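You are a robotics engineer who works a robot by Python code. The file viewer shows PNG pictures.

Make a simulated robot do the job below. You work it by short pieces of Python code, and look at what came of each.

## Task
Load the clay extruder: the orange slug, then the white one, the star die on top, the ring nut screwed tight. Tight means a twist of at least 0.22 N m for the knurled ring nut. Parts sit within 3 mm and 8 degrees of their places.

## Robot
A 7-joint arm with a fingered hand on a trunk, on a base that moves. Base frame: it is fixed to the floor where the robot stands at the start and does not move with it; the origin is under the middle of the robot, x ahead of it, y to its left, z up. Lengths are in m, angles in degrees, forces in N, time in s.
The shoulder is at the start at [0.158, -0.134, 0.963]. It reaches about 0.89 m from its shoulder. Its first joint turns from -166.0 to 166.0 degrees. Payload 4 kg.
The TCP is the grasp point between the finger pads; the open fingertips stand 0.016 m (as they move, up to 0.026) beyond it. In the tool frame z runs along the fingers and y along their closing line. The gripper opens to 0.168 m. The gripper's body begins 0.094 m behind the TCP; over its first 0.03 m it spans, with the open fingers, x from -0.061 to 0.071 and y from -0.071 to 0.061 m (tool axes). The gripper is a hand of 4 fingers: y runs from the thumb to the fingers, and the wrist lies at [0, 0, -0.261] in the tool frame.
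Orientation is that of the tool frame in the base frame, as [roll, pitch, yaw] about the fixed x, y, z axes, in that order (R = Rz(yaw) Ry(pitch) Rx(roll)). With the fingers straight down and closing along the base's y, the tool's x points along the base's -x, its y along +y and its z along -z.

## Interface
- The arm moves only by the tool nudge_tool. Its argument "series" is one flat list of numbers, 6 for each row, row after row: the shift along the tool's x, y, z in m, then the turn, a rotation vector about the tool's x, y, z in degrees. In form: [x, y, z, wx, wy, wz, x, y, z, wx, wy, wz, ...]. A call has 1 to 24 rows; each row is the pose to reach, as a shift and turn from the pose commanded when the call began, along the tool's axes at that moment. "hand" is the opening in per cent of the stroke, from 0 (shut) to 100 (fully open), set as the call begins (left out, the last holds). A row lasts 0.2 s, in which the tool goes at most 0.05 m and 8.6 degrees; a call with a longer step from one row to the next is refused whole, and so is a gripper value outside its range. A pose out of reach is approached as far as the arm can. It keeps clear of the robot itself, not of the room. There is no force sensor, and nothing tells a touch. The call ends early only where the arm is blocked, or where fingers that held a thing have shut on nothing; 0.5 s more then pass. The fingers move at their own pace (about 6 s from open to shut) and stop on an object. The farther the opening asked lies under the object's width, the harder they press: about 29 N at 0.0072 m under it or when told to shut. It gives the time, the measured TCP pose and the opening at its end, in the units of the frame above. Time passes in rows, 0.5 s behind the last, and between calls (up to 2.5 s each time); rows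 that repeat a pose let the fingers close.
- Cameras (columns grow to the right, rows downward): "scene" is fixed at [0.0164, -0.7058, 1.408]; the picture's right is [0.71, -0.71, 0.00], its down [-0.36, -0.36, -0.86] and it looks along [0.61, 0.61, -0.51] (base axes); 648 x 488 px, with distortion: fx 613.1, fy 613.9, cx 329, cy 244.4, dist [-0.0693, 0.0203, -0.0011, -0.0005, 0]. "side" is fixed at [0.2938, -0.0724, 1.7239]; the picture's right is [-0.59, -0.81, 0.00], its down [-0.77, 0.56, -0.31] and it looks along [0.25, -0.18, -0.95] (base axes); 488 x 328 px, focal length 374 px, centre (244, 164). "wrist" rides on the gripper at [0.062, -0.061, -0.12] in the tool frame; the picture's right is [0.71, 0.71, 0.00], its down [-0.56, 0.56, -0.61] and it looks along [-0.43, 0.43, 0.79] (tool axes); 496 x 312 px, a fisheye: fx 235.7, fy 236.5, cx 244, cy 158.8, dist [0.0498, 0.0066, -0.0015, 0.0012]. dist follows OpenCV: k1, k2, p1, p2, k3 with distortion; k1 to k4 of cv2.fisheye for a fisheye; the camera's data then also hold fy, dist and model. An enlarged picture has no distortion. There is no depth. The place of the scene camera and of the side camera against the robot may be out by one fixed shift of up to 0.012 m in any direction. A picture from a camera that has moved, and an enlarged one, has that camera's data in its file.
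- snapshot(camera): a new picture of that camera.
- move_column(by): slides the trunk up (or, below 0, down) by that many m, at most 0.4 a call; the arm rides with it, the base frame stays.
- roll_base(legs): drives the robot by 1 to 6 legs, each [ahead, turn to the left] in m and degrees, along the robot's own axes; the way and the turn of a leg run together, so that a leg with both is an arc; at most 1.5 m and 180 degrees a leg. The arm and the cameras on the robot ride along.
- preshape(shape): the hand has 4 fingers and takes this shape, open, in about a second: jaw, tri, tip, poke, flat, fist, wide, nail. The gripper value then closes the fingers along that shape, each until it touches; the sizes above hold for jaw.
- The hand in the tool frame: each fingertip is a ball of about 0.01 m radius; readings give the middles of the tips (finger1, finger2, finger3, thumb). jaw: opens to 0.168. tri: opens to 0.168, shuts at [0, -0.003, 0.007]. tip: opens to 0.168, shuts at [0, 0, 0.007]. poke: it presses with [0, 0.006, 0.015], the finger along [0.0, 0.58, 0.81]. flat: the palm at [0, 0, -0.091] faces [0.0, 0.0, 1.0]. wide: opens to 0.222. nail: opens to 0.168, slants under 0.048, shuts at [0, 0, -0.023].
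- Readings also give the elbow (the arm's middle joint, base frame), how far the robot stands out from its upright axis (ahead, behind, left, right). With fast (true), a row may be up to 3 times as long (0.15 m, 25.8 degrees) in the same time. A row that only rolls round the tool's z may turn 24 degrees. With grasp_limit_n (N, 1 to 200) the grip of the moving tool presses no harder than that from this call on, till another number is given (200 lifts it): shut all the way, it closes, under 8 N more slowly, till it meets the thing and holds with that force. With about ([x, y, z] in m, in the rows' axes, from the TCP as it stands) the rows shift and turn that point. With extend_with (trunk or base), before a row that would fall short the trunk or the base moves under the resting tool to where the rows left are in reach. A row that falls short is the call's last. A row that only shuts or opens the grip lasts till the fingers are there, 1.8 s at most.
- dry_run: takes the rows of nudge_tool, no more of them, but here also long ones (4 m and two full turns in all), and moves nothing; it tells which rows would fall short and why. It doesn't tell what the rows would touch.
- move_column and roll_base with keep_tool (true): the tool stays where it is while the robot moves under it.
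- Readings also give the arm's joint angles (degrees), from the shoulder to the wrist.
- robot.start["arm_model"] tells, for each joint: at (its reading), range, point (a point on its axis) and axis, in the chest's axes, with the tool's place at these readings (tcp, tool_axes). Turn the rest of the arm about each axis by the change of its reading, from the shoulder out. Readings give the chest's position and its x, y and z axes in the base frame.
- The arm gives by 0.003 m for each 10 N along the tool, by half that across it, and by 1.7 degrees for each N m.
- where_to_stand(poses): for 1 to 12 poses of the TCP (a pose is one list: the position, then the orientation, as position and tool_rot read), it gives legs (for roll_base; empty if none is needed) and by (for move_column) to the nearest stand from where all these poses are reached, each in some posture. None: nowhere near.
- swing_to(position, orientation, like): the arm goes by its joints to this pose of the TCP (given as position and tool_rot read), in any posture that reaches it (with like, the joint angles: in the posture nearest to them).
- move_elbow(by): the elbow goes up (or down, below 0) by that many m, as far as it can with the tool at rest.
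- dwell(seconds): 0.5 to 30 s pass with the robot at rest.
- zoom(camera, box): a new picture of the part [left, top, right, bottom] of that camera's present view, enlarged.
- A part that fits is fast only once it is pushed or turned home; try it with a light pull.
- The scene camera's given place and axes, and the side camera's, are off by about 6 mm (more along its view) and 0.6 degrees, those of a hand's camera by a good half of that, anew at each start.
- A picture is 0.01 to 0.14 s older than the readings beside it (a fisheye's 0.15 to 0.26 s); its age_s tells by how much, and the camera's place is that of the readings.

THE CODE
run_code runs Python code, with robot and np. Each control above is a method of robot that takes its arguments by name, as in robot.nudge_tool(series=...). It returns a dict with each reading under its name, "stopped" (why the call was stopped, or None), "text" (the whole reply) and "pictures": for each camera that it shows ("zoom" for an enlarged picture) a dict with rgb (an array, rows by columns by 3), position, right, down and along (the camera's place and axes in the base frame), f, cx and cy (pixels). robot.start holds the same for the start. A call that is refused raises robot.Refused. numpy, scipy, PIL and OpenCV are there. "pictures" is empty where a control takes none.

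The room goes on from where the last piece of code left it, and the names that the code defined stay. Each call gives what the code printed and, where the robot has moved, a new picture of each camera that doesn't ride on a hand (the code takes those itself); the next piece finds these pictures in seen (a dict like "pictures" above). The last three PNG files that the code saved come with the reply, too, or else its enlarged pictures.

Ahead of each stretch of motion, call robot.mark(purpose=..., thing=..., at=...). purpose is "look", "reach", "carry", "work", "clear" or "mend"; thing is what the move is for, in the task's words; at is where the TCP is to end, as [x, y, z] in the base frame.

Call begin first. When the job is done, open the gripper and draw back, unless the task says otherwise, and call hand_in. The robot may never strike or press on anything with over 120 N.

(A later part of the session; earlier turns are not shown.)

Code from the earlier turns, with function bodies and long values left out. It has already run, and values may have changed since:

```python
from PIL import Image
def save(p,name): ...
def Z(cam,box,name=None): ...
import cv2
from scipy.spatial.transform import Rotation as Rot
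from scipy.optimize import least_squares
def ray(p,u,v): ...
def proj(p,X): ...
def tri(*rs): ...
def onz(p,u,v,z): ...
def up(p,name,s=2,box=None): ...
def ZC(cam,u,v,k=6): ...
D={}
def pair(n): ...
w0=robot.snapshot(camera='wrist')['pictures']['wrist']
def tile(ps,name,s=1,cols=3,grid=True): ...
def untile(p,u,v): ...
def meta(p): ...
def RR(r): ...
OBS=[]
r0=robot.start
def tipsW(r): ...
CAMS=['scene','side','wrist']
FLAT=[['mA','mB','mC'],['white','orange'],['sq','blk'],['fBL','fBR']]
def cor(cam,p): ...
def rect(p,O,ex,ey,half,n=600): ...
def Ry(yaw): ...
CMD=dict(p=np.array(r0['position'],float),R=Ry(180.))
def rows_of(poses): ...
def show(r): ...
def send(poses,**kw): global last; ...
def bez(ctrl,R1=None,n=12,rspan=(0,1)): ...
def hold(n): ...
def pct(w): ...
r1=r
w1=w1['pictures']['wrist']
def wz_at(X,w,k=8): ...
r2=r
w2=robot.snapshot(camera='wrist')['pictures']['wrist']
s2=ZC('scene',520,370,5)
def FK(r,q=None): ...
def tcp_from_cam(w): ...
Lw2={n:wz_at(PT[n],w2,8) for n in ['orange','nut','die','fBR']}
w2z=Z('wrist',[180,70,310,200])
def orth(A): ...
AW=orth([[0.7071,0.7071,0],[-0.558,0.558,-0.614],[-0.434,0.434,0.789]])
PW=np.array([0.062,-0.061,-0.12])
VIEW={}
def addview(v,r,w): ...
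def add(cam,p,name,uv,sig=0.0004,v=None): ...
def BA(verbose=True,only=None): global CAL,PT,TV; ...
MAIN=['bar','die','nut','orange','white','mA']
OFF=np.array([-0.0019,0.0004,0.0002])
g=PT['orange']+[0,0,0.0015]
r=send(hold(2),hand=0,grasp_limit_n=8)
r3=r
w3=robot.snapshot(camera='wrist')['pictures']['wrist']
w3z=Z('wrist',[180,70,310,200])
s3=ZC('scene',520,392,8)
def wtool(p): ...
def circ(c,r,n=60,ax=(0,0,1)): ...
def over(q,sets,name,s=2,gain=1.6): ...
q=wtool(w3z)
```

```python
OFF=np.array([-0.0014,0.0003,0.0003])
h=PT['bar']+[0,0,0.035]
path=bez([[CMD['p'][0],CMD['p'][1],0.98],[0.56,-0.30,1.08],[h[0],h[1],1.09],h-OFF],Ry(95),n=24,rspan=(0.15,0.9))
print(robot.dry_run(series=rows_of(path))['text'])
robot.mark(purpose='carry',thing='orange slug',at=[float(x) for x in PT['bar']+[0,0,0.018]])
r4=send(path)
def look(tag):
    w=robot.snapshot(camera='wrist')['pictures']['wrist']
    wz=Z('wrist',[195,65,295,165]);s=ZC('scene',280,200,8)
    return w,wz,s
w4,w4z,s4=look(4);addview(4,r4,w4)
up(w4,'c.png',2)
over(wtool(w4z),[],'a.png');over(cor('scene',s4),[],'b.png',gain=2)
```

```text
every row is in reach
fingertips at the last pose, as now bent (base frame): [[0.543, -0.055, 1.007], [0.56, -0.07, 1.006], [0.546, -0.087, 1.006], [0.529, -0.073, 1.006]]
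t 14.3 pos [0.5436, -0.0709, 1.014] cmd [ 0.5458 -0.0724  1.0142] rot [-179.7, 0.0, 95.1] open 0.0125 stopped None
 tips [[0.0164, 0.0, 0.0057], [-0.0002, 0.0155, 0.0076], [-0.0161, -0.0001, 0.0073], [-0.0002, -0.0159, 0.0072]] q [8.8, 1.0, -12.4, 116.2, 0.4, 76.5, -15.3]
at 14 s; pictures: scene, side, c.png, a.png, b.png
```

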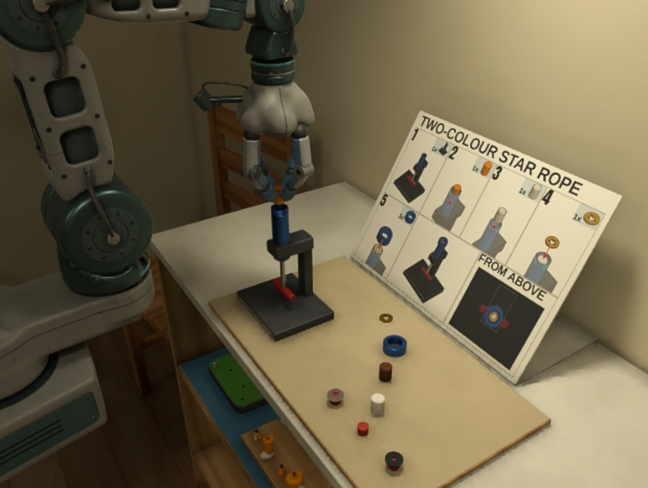

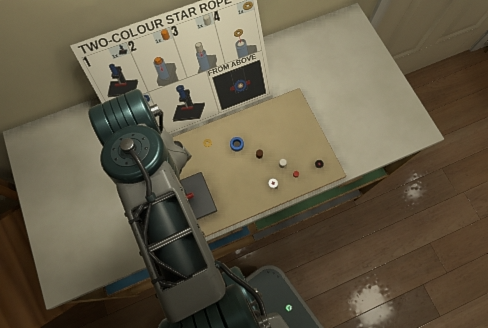

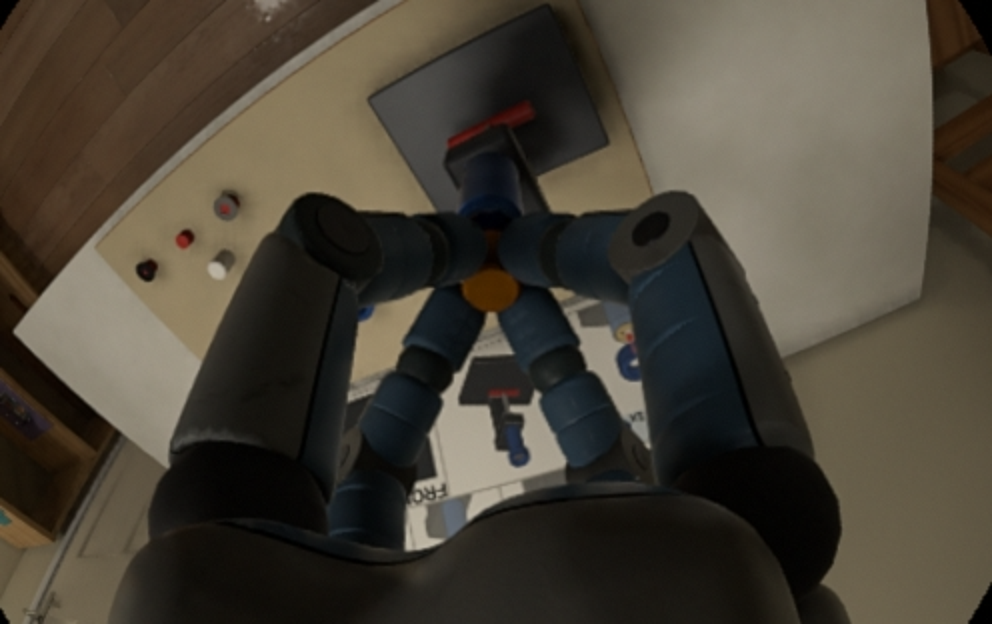

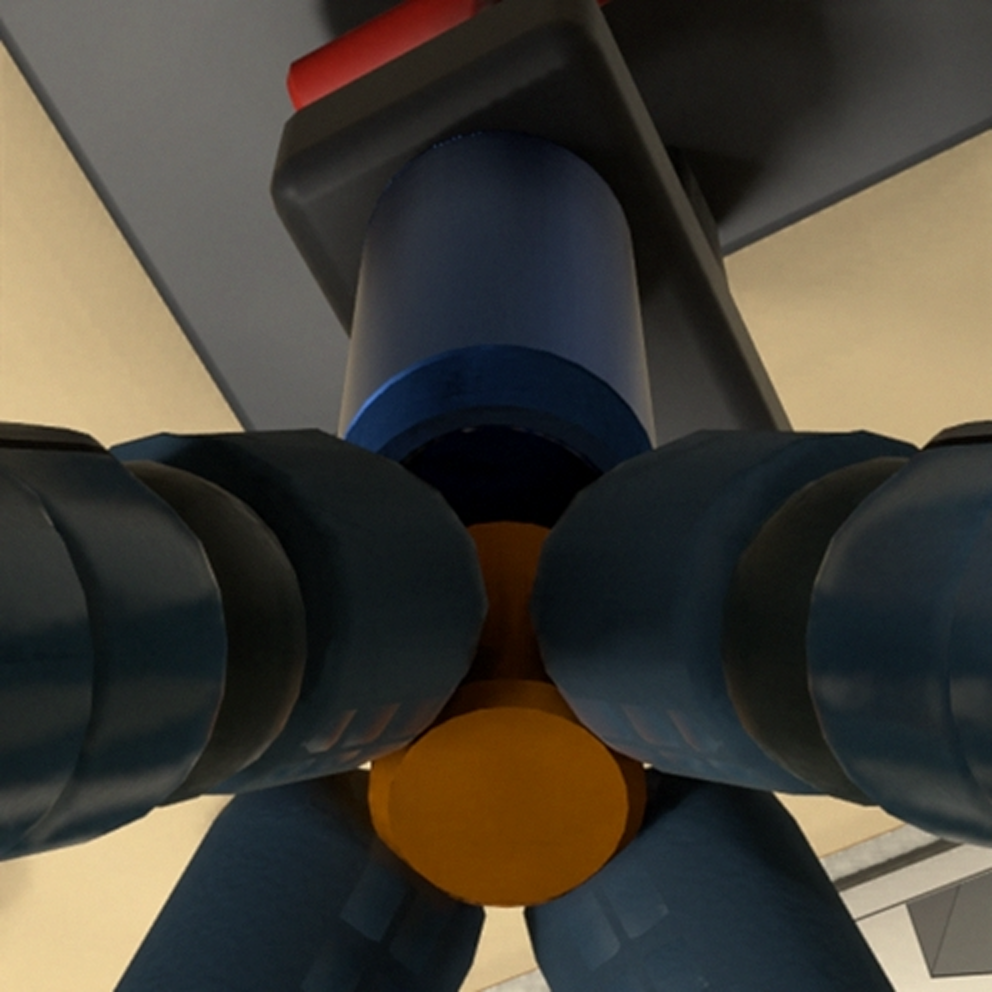

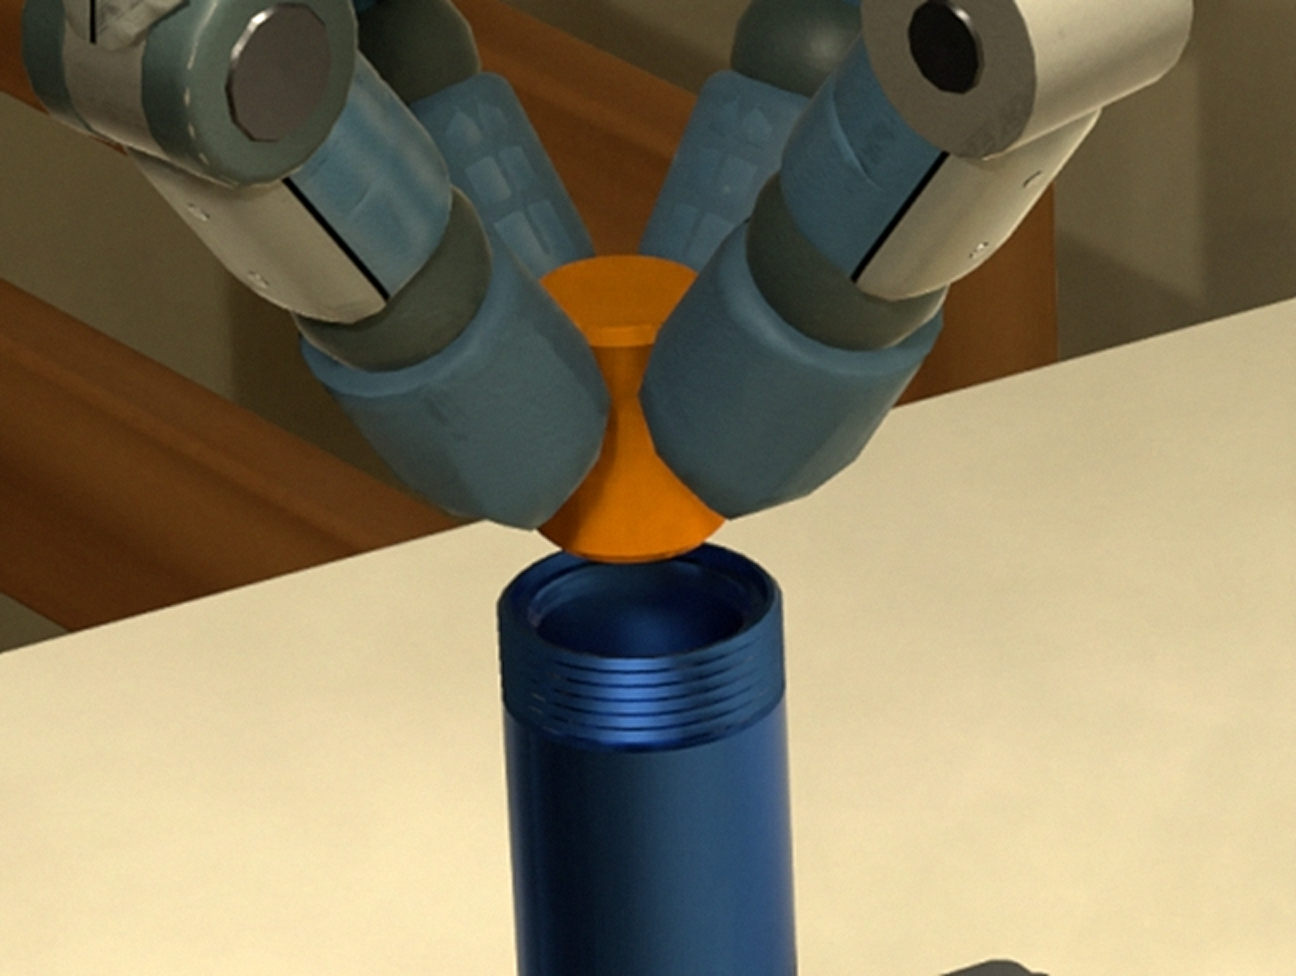

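```python
BARCMD=CMD['p']+[0.0003,-0.0011,-0.035]   # commanded TCP that coincides with the barrel top centre
t=BARCMD+[0,0,0.018]
r5=send(bez([t+[0,0,0.014],t],n=7))
w5,w5z,s5=look(5)
over(wtool(w5z),[],'a.png');over(cor('scene',s5),[],'b.png',gain=2)
```

```text
t 15.9 pos [0.5434, -0.0727, 0.9962] cmd [ 0.5461 -0.0735  0.9972] rot [-179.8, 0.0, 95.1] open 0.0126 stopped None
 tips [[0.0164, 0.0, 0.0057], [-0.0002, 0.0155, 0.0076], [-0.0161, -0.0001, 0.0073], [-0.0002, -0.0159, 0.0072]] q [8.9, 1.1, -11.7, 118.9, 0.2, 73.1, -15.3]
at 16 s; pictures: scene, side, a.png, b.png
```

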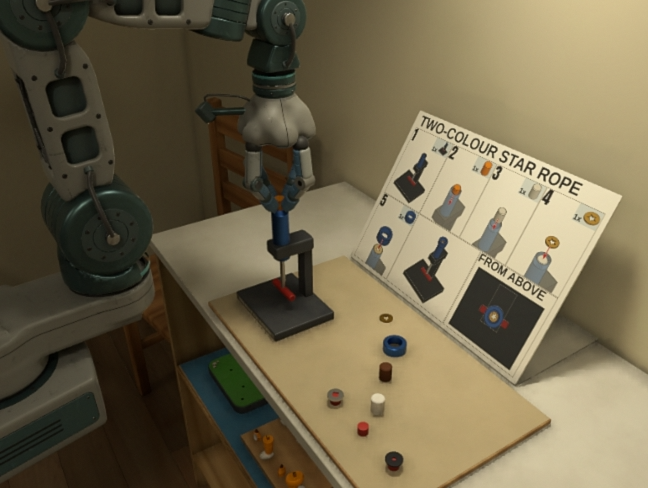

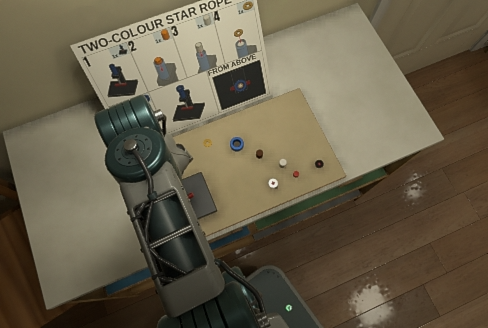

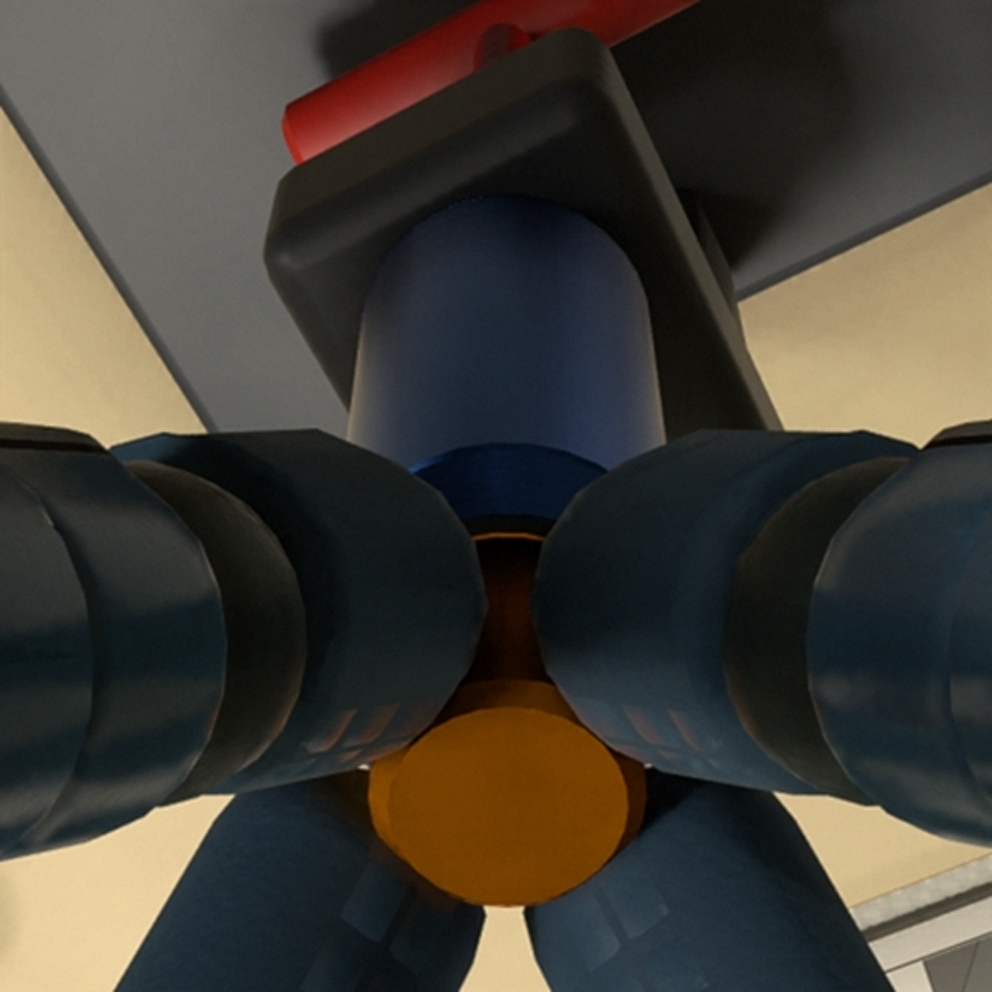

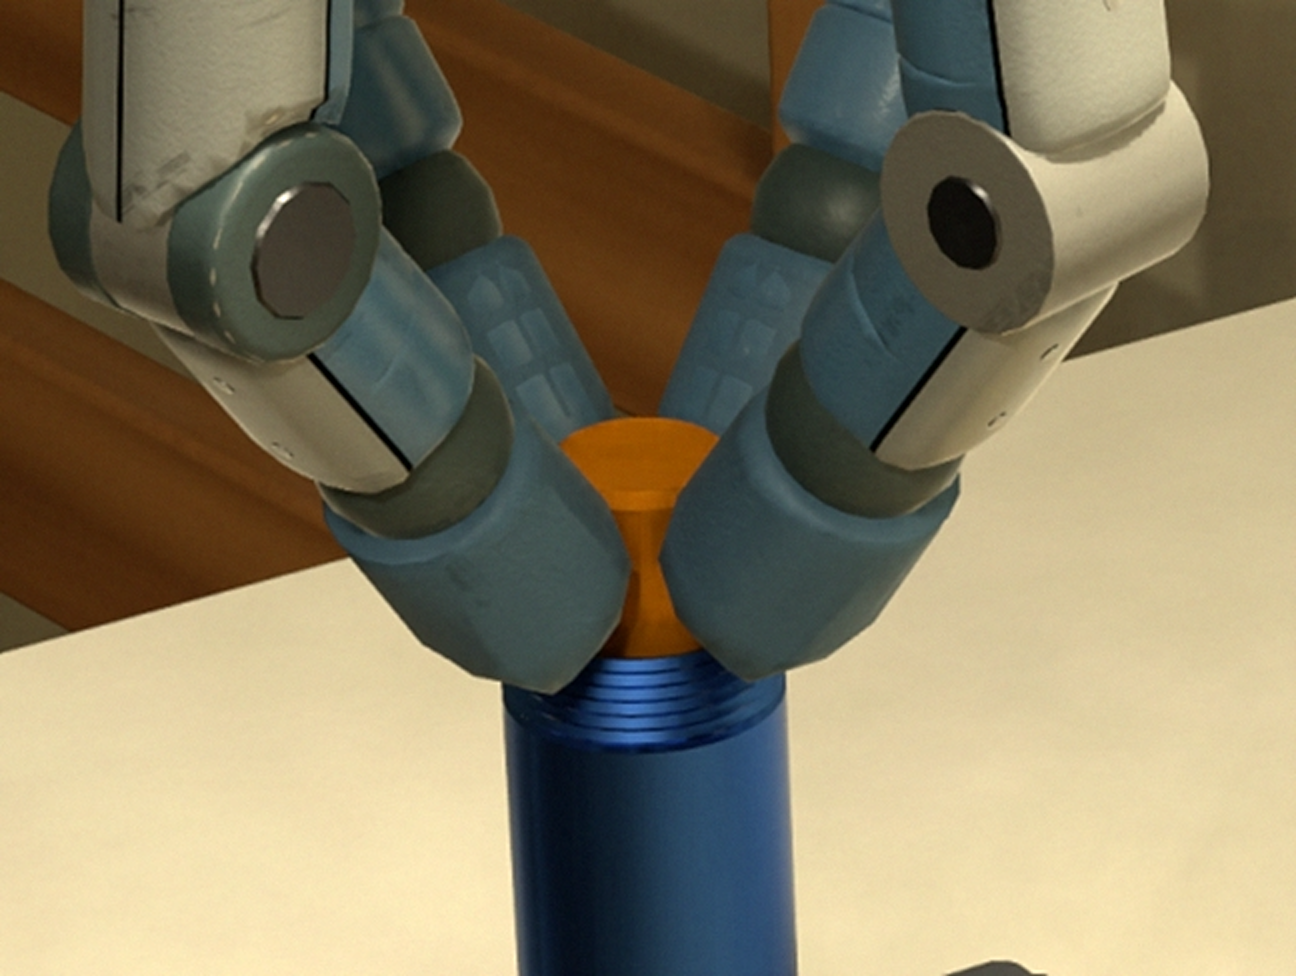

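```python
robot.mark(purpose='clear',thing='orange slug',at=[float(x) for x in PT['bar']+[0,0,0.018]])
r6=send(hold(1),hand=pct(0.034))
w6,w6z,s6=look(6);addview(6,r6,w6)
over(wtool(w6z),[],'a.png',gain=2.5);over(cor('scene',s6),[],'b.png',gain=2)
Lw6={n:wz_at(PT[n],w6,8) for n in ['white','sq','blk']}
tile(Lw6.values(),'c.png')
for i,(n,p) in enumerate(Lw6.items()): print(n,proj(cor('wrist',p),PT[n])[0]-98+[300*(i%3),300*(i//3)],p['f'])
```

```text
t 17.0 pos [0.5436, -0.0728, 0.9963] cmd [ 0.5461 -0.0735  0.9972] rot [-179.8, 0.0, 95.1] open 0.0343 stopped None
 tips [[0.0271, -0.0009, 0.0082], [0.0002, 0.027, 0.0071], [-0.0266, -0.0009, 0.006], [-0.0001, -0.0272, 0.0067]] q [8.9, 1.0, -11.8, 118.9, 0.3, 73.0, -15.3]
white [173.512  157.4457] 1330.9
sq [475.5143 167.0985] 1280.8
blk [780.076  158.6613] 1090.3
at 17 s; pictures: scene, side, a.png, b.png, c.png
```

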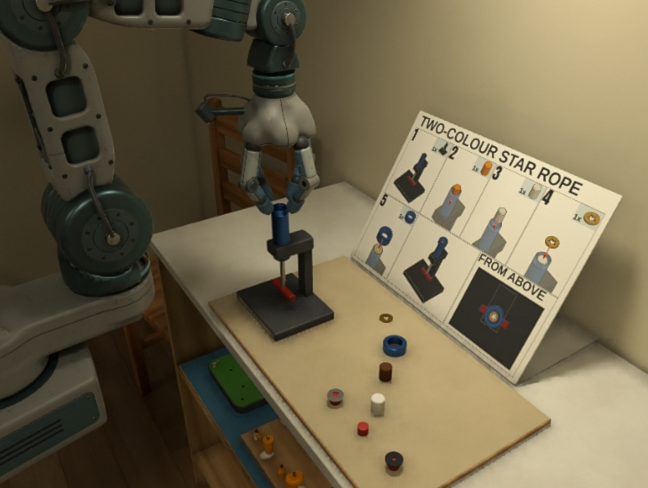

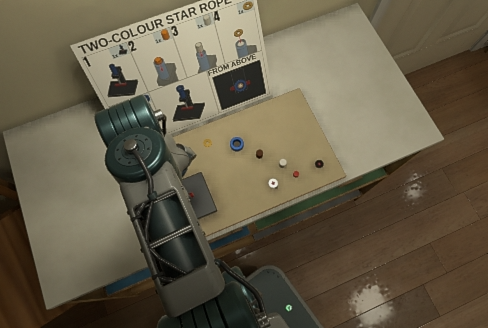

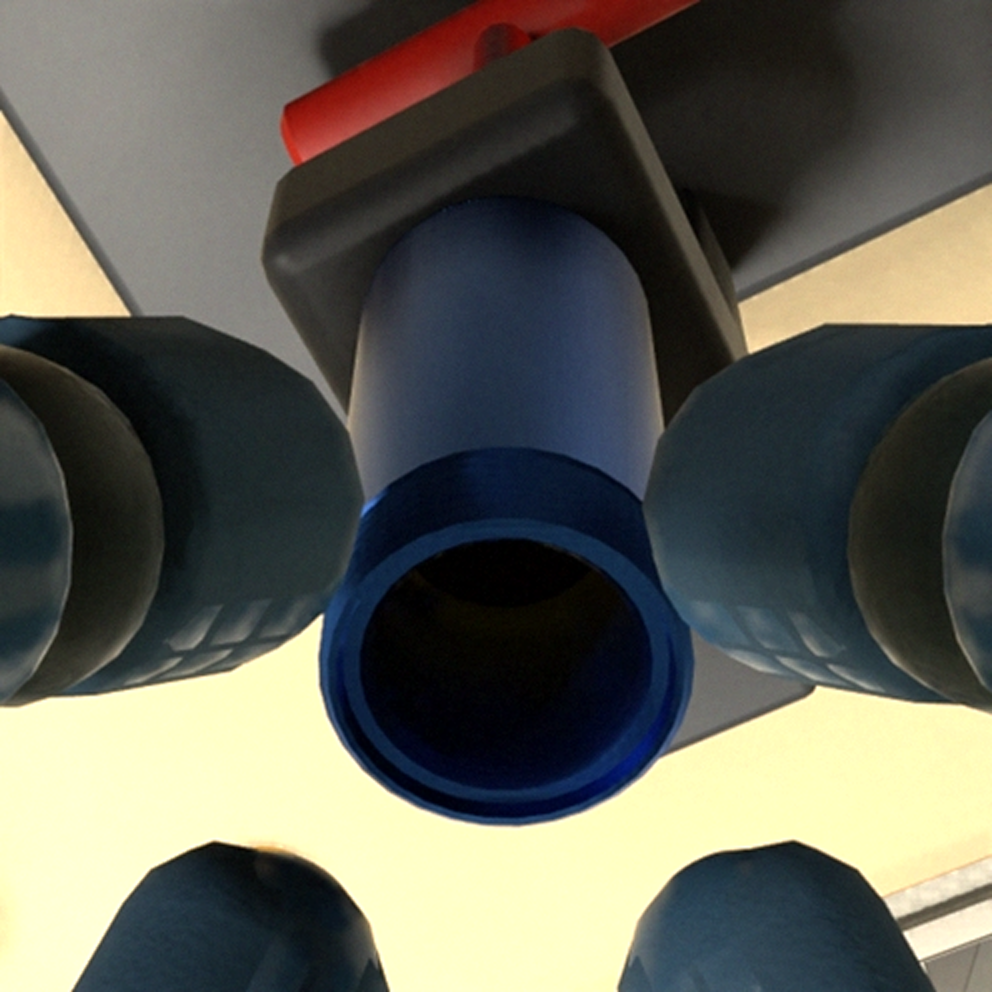

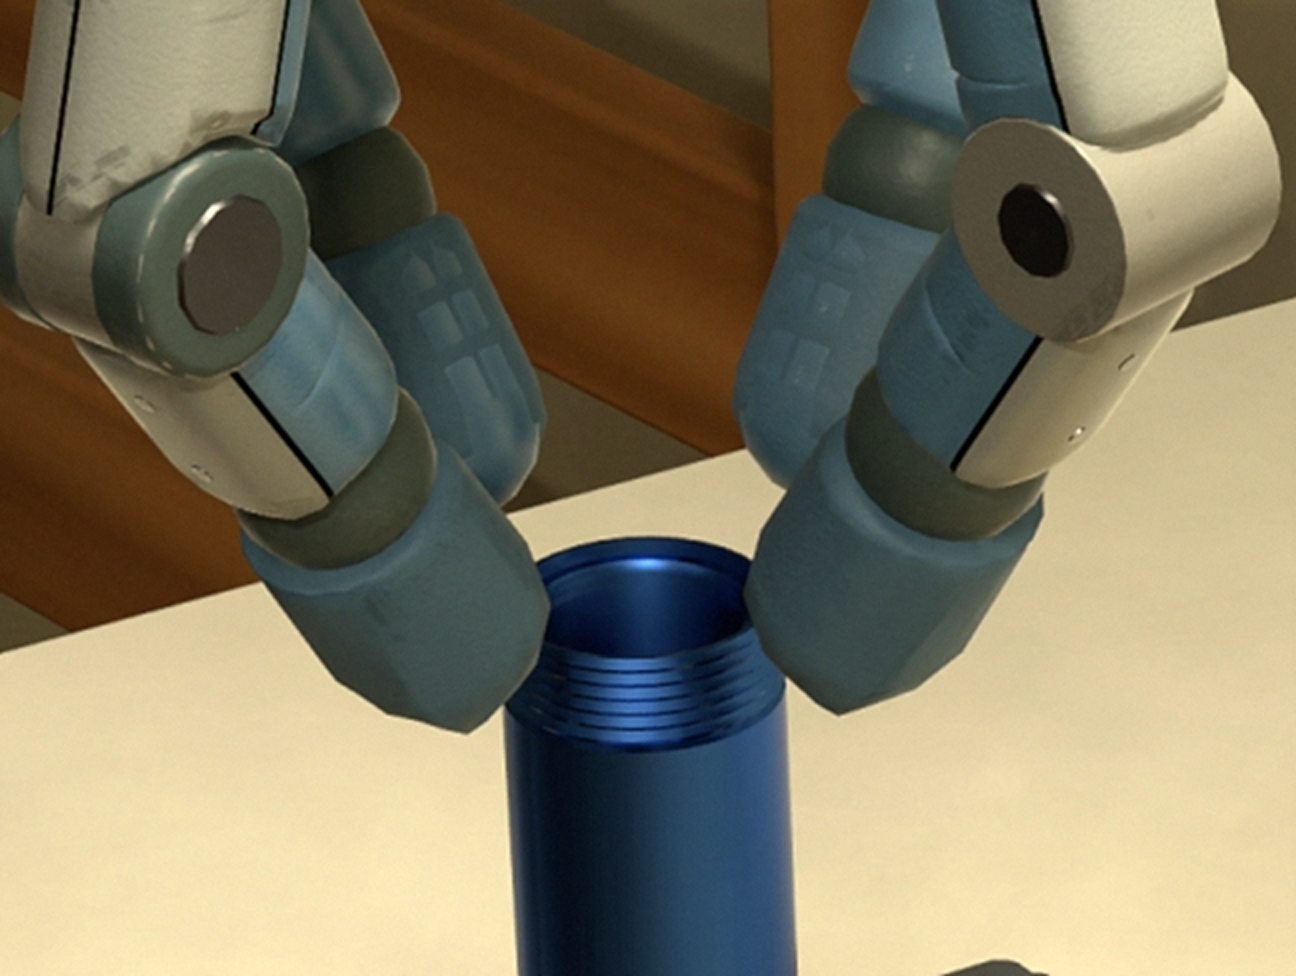

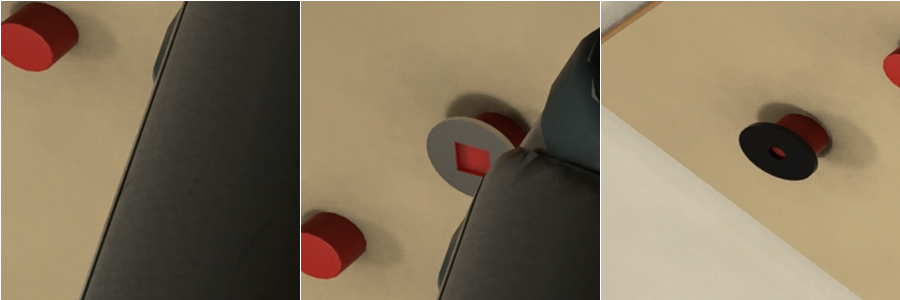

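```python
add('wrist',w6z,'bar',(507/2,676/2),0.0002,6)
add('wrist',Lw6['sq'],'sq',untile(Lw6['sq'],473,160),0.0003,6);add('wrist',Lw6['blk'],'blk',untile(Lw6['blk'],777,152),0.0003,6)
BA(only=MAIN)
over(wtool(w6z),[(circ(PT['bar']+[0,0,dz],rr)-TV[6][0])@TV[6][1] for rr,dz in ((0.0134,0),(0.0120,0),(0.0105,-0.0025))],'a.png',gain=3)
print('post',onz(cor('side',D['white']),1052-648,292,0.8025))
g=PT['white']+[0,0,0.0018]
OFF=np.array([-0.002,0.0005,0.0])
h=g+[0,0,0.03]-OFF
path=bez([CMD['p']+[0,0,0.07],[0.50,-0.25,1.06],[h[0],h[1],0.97],h],Ry(75),n=18,rspan=(0.2,0.9))
print(np.array([p for p,_ in path]))
print(robot.dry_run(series=rows_of(path))['text'])
robot.mark(purpose='reach',thing='white slug',at=[float(x) for x in g])
r7=send(path)
w7=robot.snapshot(camera='wrist')['pictures']['wrist'];w7z=Z('wrist',[195,65,295,165]);addview(7,r7,w7)
over(wtool(w7z),[circ([0,0,0.0318],0.0081)],'b.png')
d7=ZC('side',171,183,12);over(d7,[],'c.png',gain=2.5)
```

```text
cost 27.793973364173205 75
scene [-2.6799  8.0173  2.982 ] [0.1611 0.2703 0.3087]
side [ 1.3224 -1.4591  9.2797] [ 0.1687  0.0949 -0.1973]
wrist [-0.8695  1.7284  3.5703] [-0.2463 -0.2129 -0.1644]
view 0 [ 0.3865 -0.0285  1.0821] [ 0.7332 -0.1161  0.3432] vs cmd [-229.659   437.2892  219.424 ]
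view 1 [ 0.445  -0.0286  1.0824] [-0.702  -0.2245  0.1451] vs cmd [-171.1367  437.2076  219.7502]
view 2 [ 0.6141 -0.4653  0.8629] [-0.058   0.4643 -0.3204] vs cmd [-2.0542  0.4998  0.3128]
view 3 [ 0.6156 -0.4666  0.8167] [-0.054  -0.0516 -0.0722] vs cmd [-1.8347  0.3161  0.547 ]
view 4 [ 0.5438 -0.0712  1.0135] [0. 0. 0.] vs cmd [-2.0015  1.186  -0.6509]
view 6 [ 0.5444 -0.0726  0.9967] [ 0.0827 -0.0566 -0.0012] vs cmd [-1.6771  0.8359 -0.4057]
bar [ 0.5446 -0.0719  0.9795] [0.5 0.4 0.6]
die [ 0.6423 -0.2101  0.7923] [0.7 0.5 0.8]
mA [0.4684 0.0346 0.7899] [0.7 0.7 0.9]
nut [ 0.5915 -0.2695  0.8061] [0.6 0.4 0.8]
orange [ 0.6158 -0.4664  0.8146] [0.7 0.5 0.8]
white [ 0.4787 -0.333   0.8146] [0.5 0.5 0.8]
out scene None t2_2 2.29
post [ 0.4365 -0.3446  0.8025]
[[ 0.5461 -0.0737  1.0007]
 [ 0.5454 -0.0762  1.0104]
 [ 0.543  -0.0855  1.0229]
 [ 0.5384 -0.103   1.0329]
 [ 0.5324 -0.1265  1.0384]
 [ 0.5254 -0.1537  1.0389]
 [ 0.5179 -0.1831  1.0346]
 [ 0.5104 -0.213   1.0253]
 [ 0.5031 -0.2421  1.0112]
 [ 0.4965 -0.2685  0.9925]
 [ 0.491  -0.291   0.9701]
 [ 0.4867 -0.3085  0.9453]
 [ 0.4838 -0.3206  0.92  ]
 [ 0.4821 -0.3279  0.8963]
 [ 0.4812 -0.3316  0.8759]
 [ 0.4808 -0.3331  0.8601]
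 [ 0.4807 -0.3335  0.85  ]
 [ 0.4807 -0.3335  0.8464]]
every row is in reach
fingertips at the last pose, as now bent (base frame): [[0.486, -0.307, 0.839], [0.505, -0.34, 0.839], [0.472, -0.359, 0.839], [0.453, -0.326, 0.839]]
t 21.0 pos [0.4789, -0.3329, 0.8465] cmd [ 0.4807 -0.3335  0.8464] rot [180.0, 0.3, 75.1] open 0.0341 stopped None
 tips [[0.0271, -0.0009, 0.0082], [0.0002, 0.027, 0.0071], [-0.0266, -0.0009, 0.006], [-0.0001, -0.0272, 0.0067]] q [35.3, 11.0, 14.6, 121.5, 0.4, 43.8, -31.7]
at 21 s; pictures: scene, side, a.png, b.png, c.png
```

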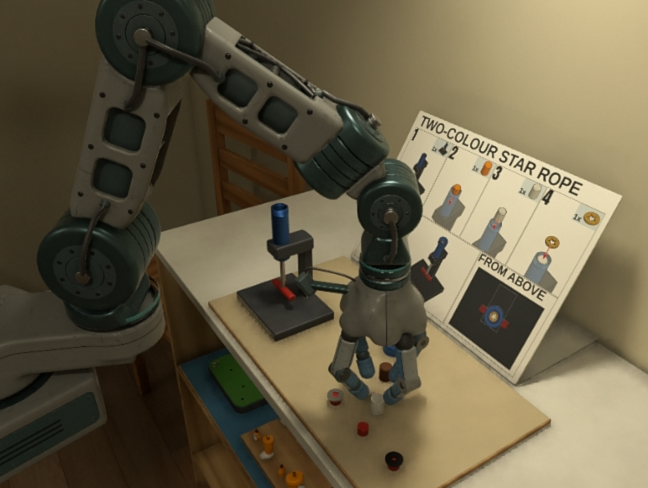

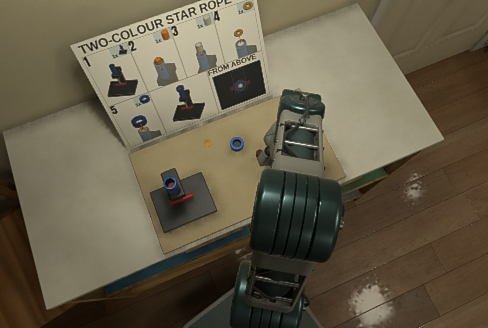

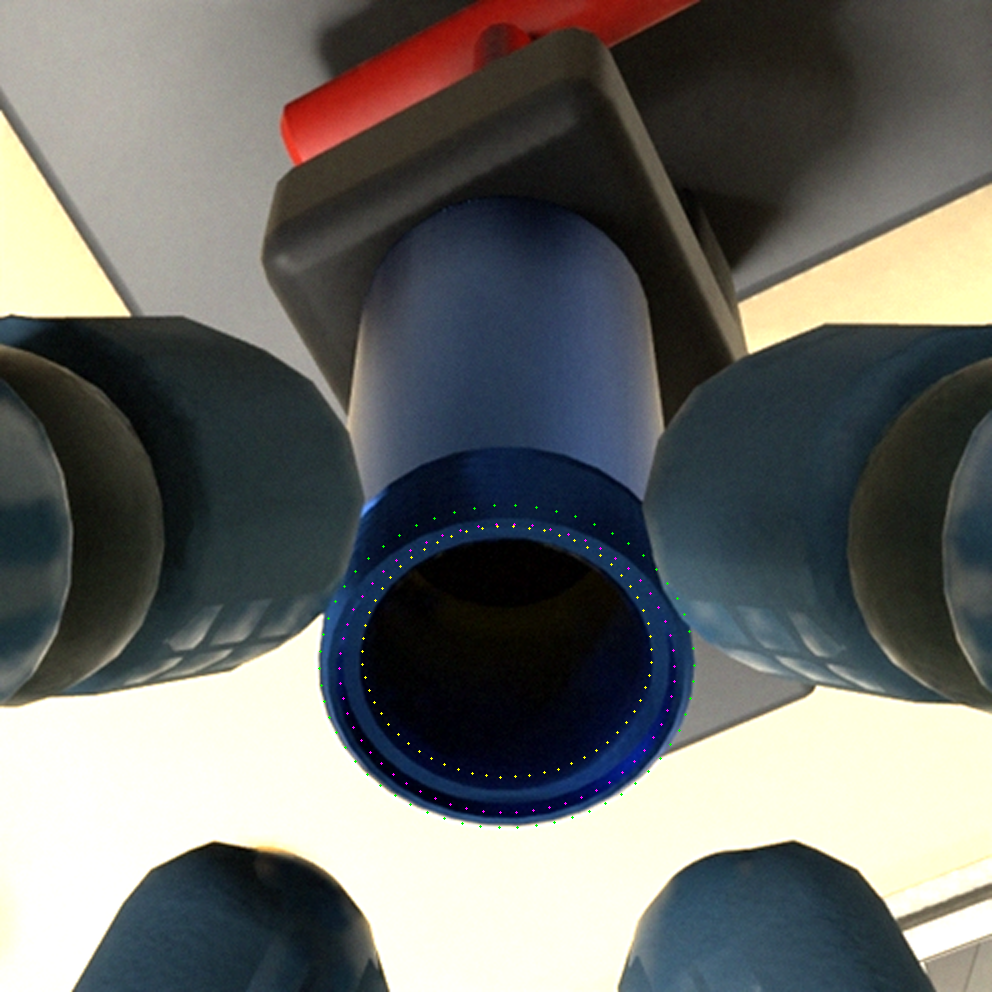

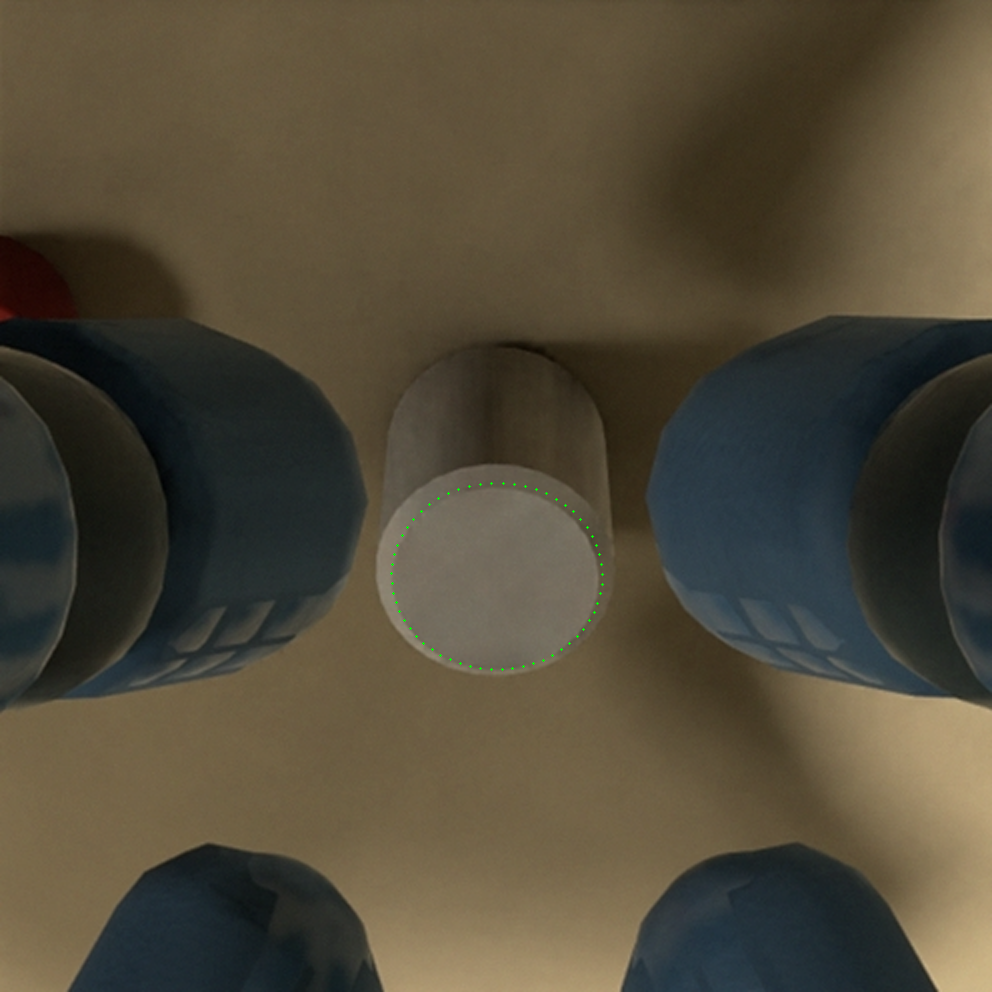

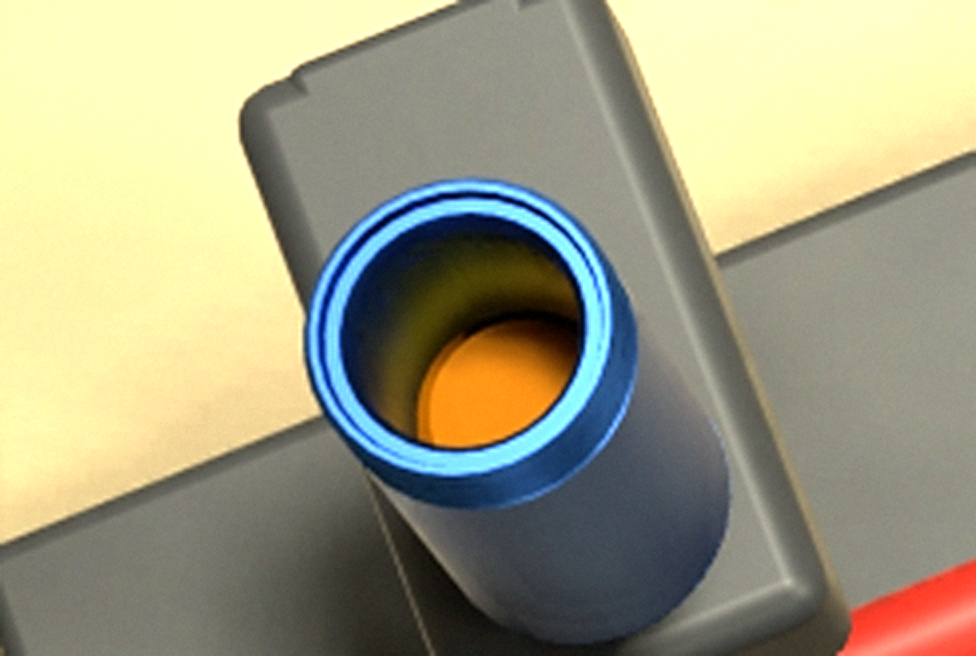

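```python
add('wrist',w7z,'white',(495/2,580/2),0.0002,7)
r=send(bez([CMD['p']+[0,0,-0.03]],n=5),hand=pct(0.030))
r=send(hold(1),hand=0,grasp_limit_n=8)
assert 0.010<r['opening']<0.019
h=BARCMD+[0,0.0003,0.035]
path=bez([[CMD['p'][0],CMD['p'][1],0.98],[0.50,-0.25,1.08],[h[0],h[1],1.09],h],Ry(95),n=19,rspan=(0.15,0.9))
robot.mark(purpose='carry',thing='white slug',at=[float(x) for x in PT['bar']+[0,0,0.018]])
r8=send(path)
w8,w8z,s8=look(8)
over(wtool(w8z),[],'a.png');over(cor('scene',s8),[],'b.png',gain=2)
```

```text
t 22.4 pos [0.4793, -0.3335, 0.8154] cmd [ 0.4807 -0.3335  0.8164] rot [180.0, 0.3, 75.1] open 0.0304 stopped None
 tips [[0.0239, -0.0002, 0.0069], [0.0001, 0.0243, 0.0059], [-0.024, 0.0005, 0.0059], [-0.0003, -0.0236, 0.0056]] q [35.2, 11.1, 19.2, 122.7, 0.3, 37.9, -31.6]
t 23.6 pos [0.4793, -0.3334, 0.8156] cmd [ 0.4807 -0.3335  0.8164] rot [180.0, 0.3, 75.1] open 0.015 stopped None
 tips [[0.0157, 0.0005, 0.0058], [-0.0003, 0.0166, 0.0058], [-0.0153, 0.0002, 0.0061], [0.0009, -0.0162, 0.0058]] q [35.2, 11.1, 19.2, 122.7, 0.3, 37.9, -31.5]
t 27.8 pos [0.5439, -0.0716, 1.0124] cmd [ 0.5461 -0.0732  1.0142] rot [-179.9, 0.2, 94.9] open 0.0154 stopped None
 tips [[0.0168, -0.0005, 0.0061], [-0.0003, 0.0166, 0.0058], [-0.0157, 0.0011, 0.0068], [0.0009, -0.0162, 0.0058]] q [9.8, -1.0, -12.5, 116.4, 1.3, 76.1, -15.0]
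at 28 s; pictures: scene, side, a.png, b.png
```

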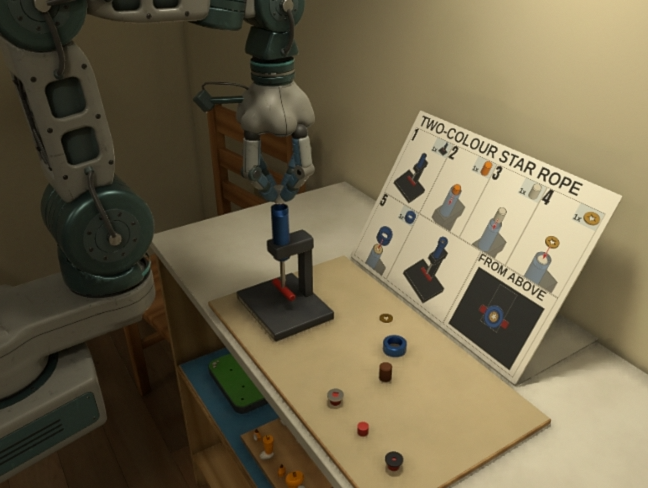

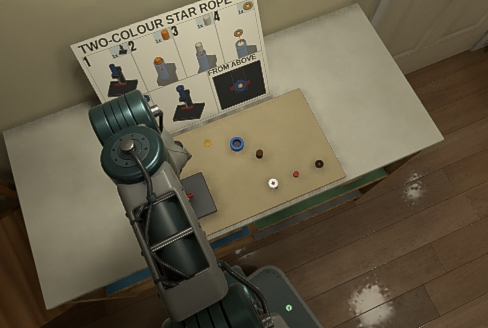

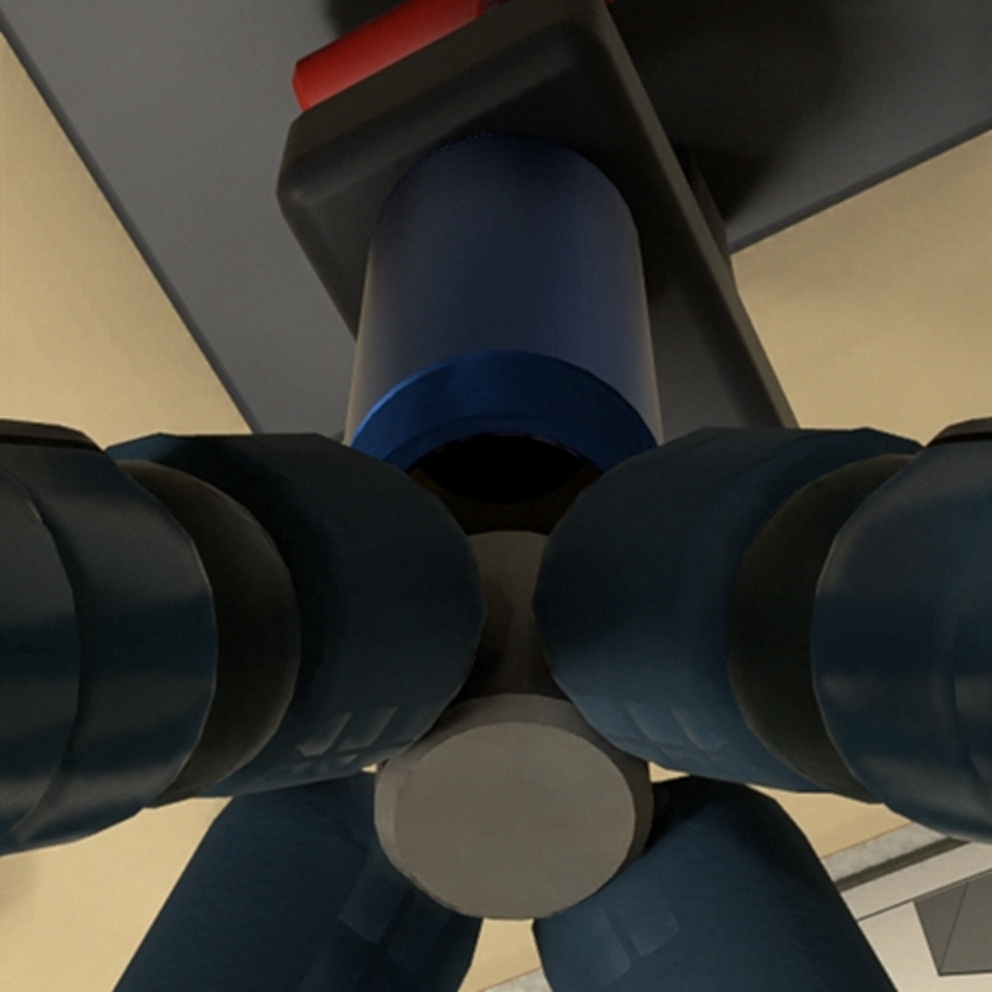

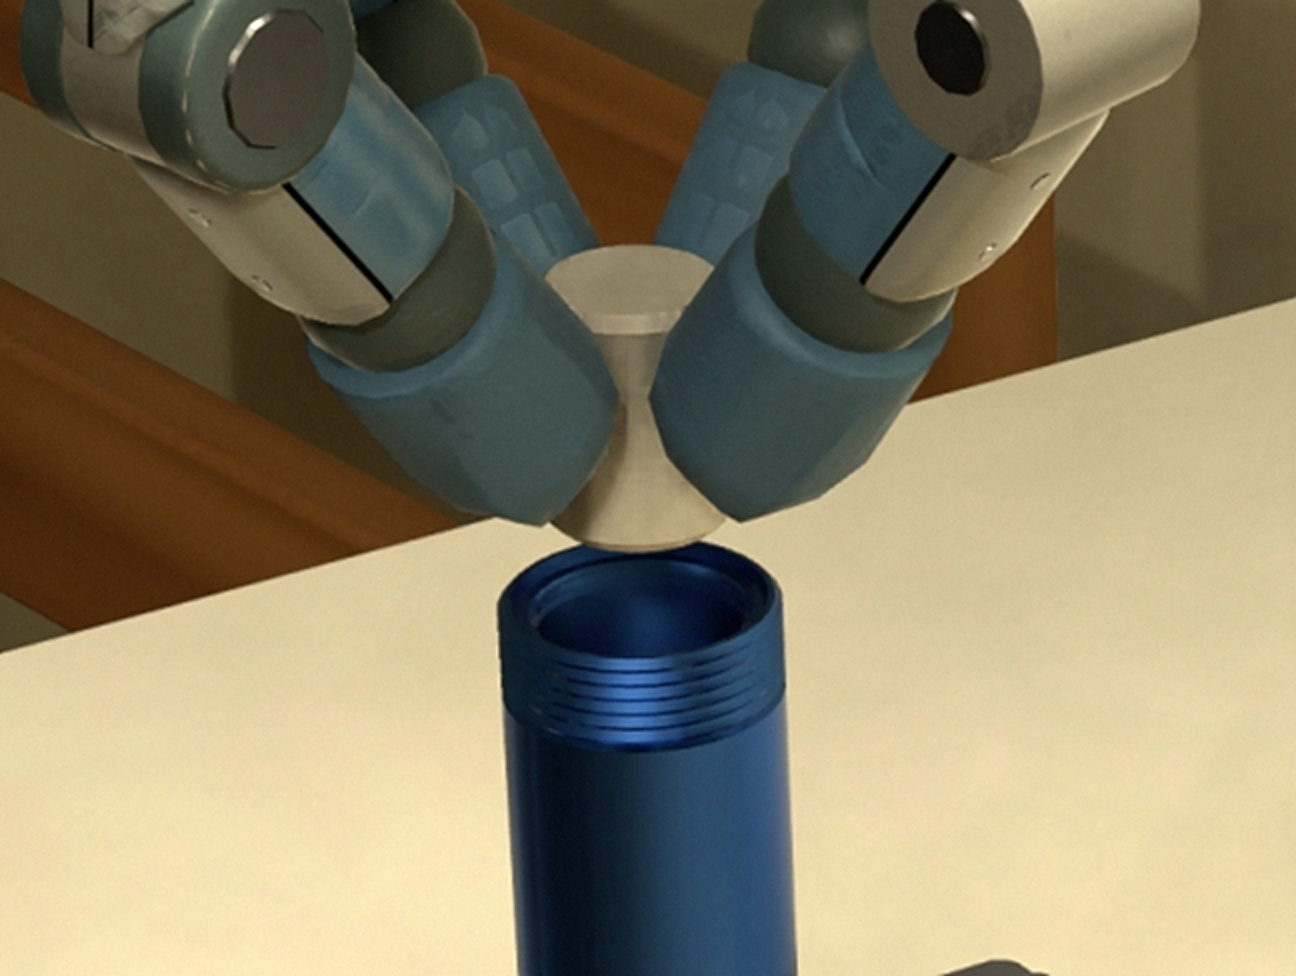

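```python
t=CMD['p']+[-0.0005,-0.0002,-0.017]
r9=send(bez([t+[0,0,0.014],t],n=6))
w9,w9z,s9=look(9)
over(wtool(w9z),[],'a.png',s=1);over(cor('scene',s9),[],'b.png',gain=2,s=1)
```

```text
t 29.4 pos [0.5443, -0.0736, 0.9958] cmd [ 0.5456 -0.0734  0.9972] rot [-180.0, 0.2, 94.9] open 0.0154 stopped None
 tips [[0.0168, -0.0005, 0.0061], [-0.0003, 0.0166, 0.0058], [-0.0157, 0.0011, 0.0068], [0.0009, -0.0162, 0.0058]] q [9.9, -0.9, -12.1, 119.3, 1.0, 72.7, -14.8]
at 29 s; pictures: scene, side, a.png, b.png
```

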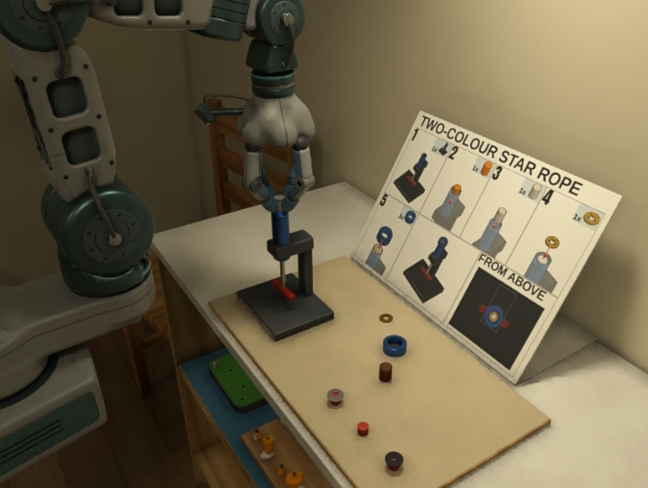

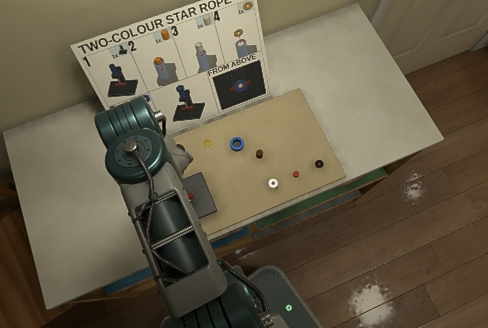

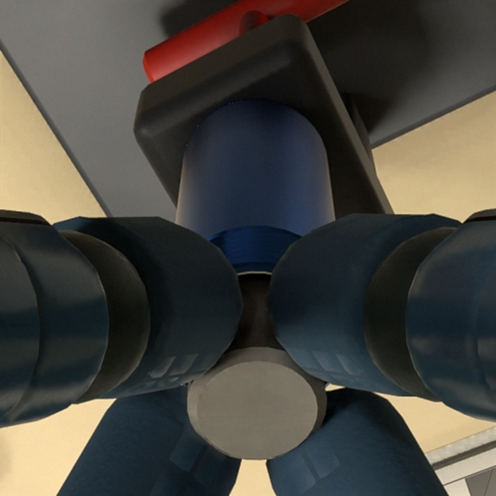

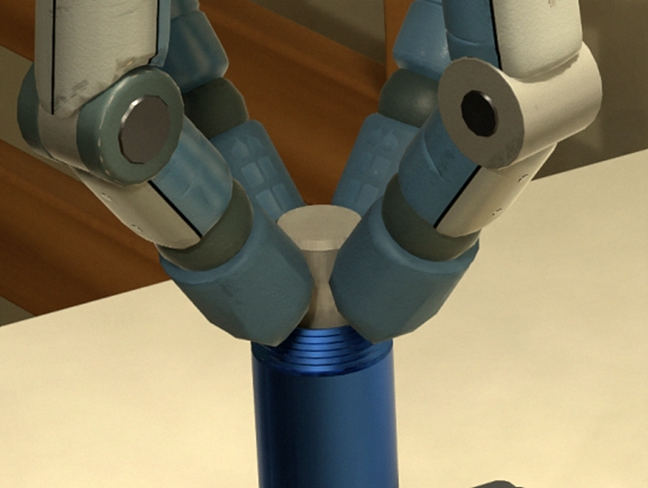

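```python
robot.mark(purpose='clear',thing='white slug',at=[float(x) for x in PT['bar']+[0,0,0.018]])
r10=send(hold(1),hand=pct(0.034))
w10,w10z,s10=look(10);addview(10,r10,w10)
over(wtool(w10z),[],'a.png',gain=2.5);over(cor('scene',s10),[],'b.png',gain=2,s=1)
```

```text
t 30.4 pos [0.5444, -0.0736, 0.9959] cmd [ 0.5456 -0.0734  0.9972] rot [-180.0, 0.2, 94.9] open 0.0351 stopped None
 tips [[0.0265, -0.0002, 0.0059], [0.0002, 0.026, 0.0054], [-0.0272, -0.0004, 0.0075], [0.0012, -0.026, 0.0066]] q [9.9, -0.9, -12.1, 119.3, 1.0, 72.7, -14.8]
at 30 s; pictures: scene, side, a.png, b.png
```

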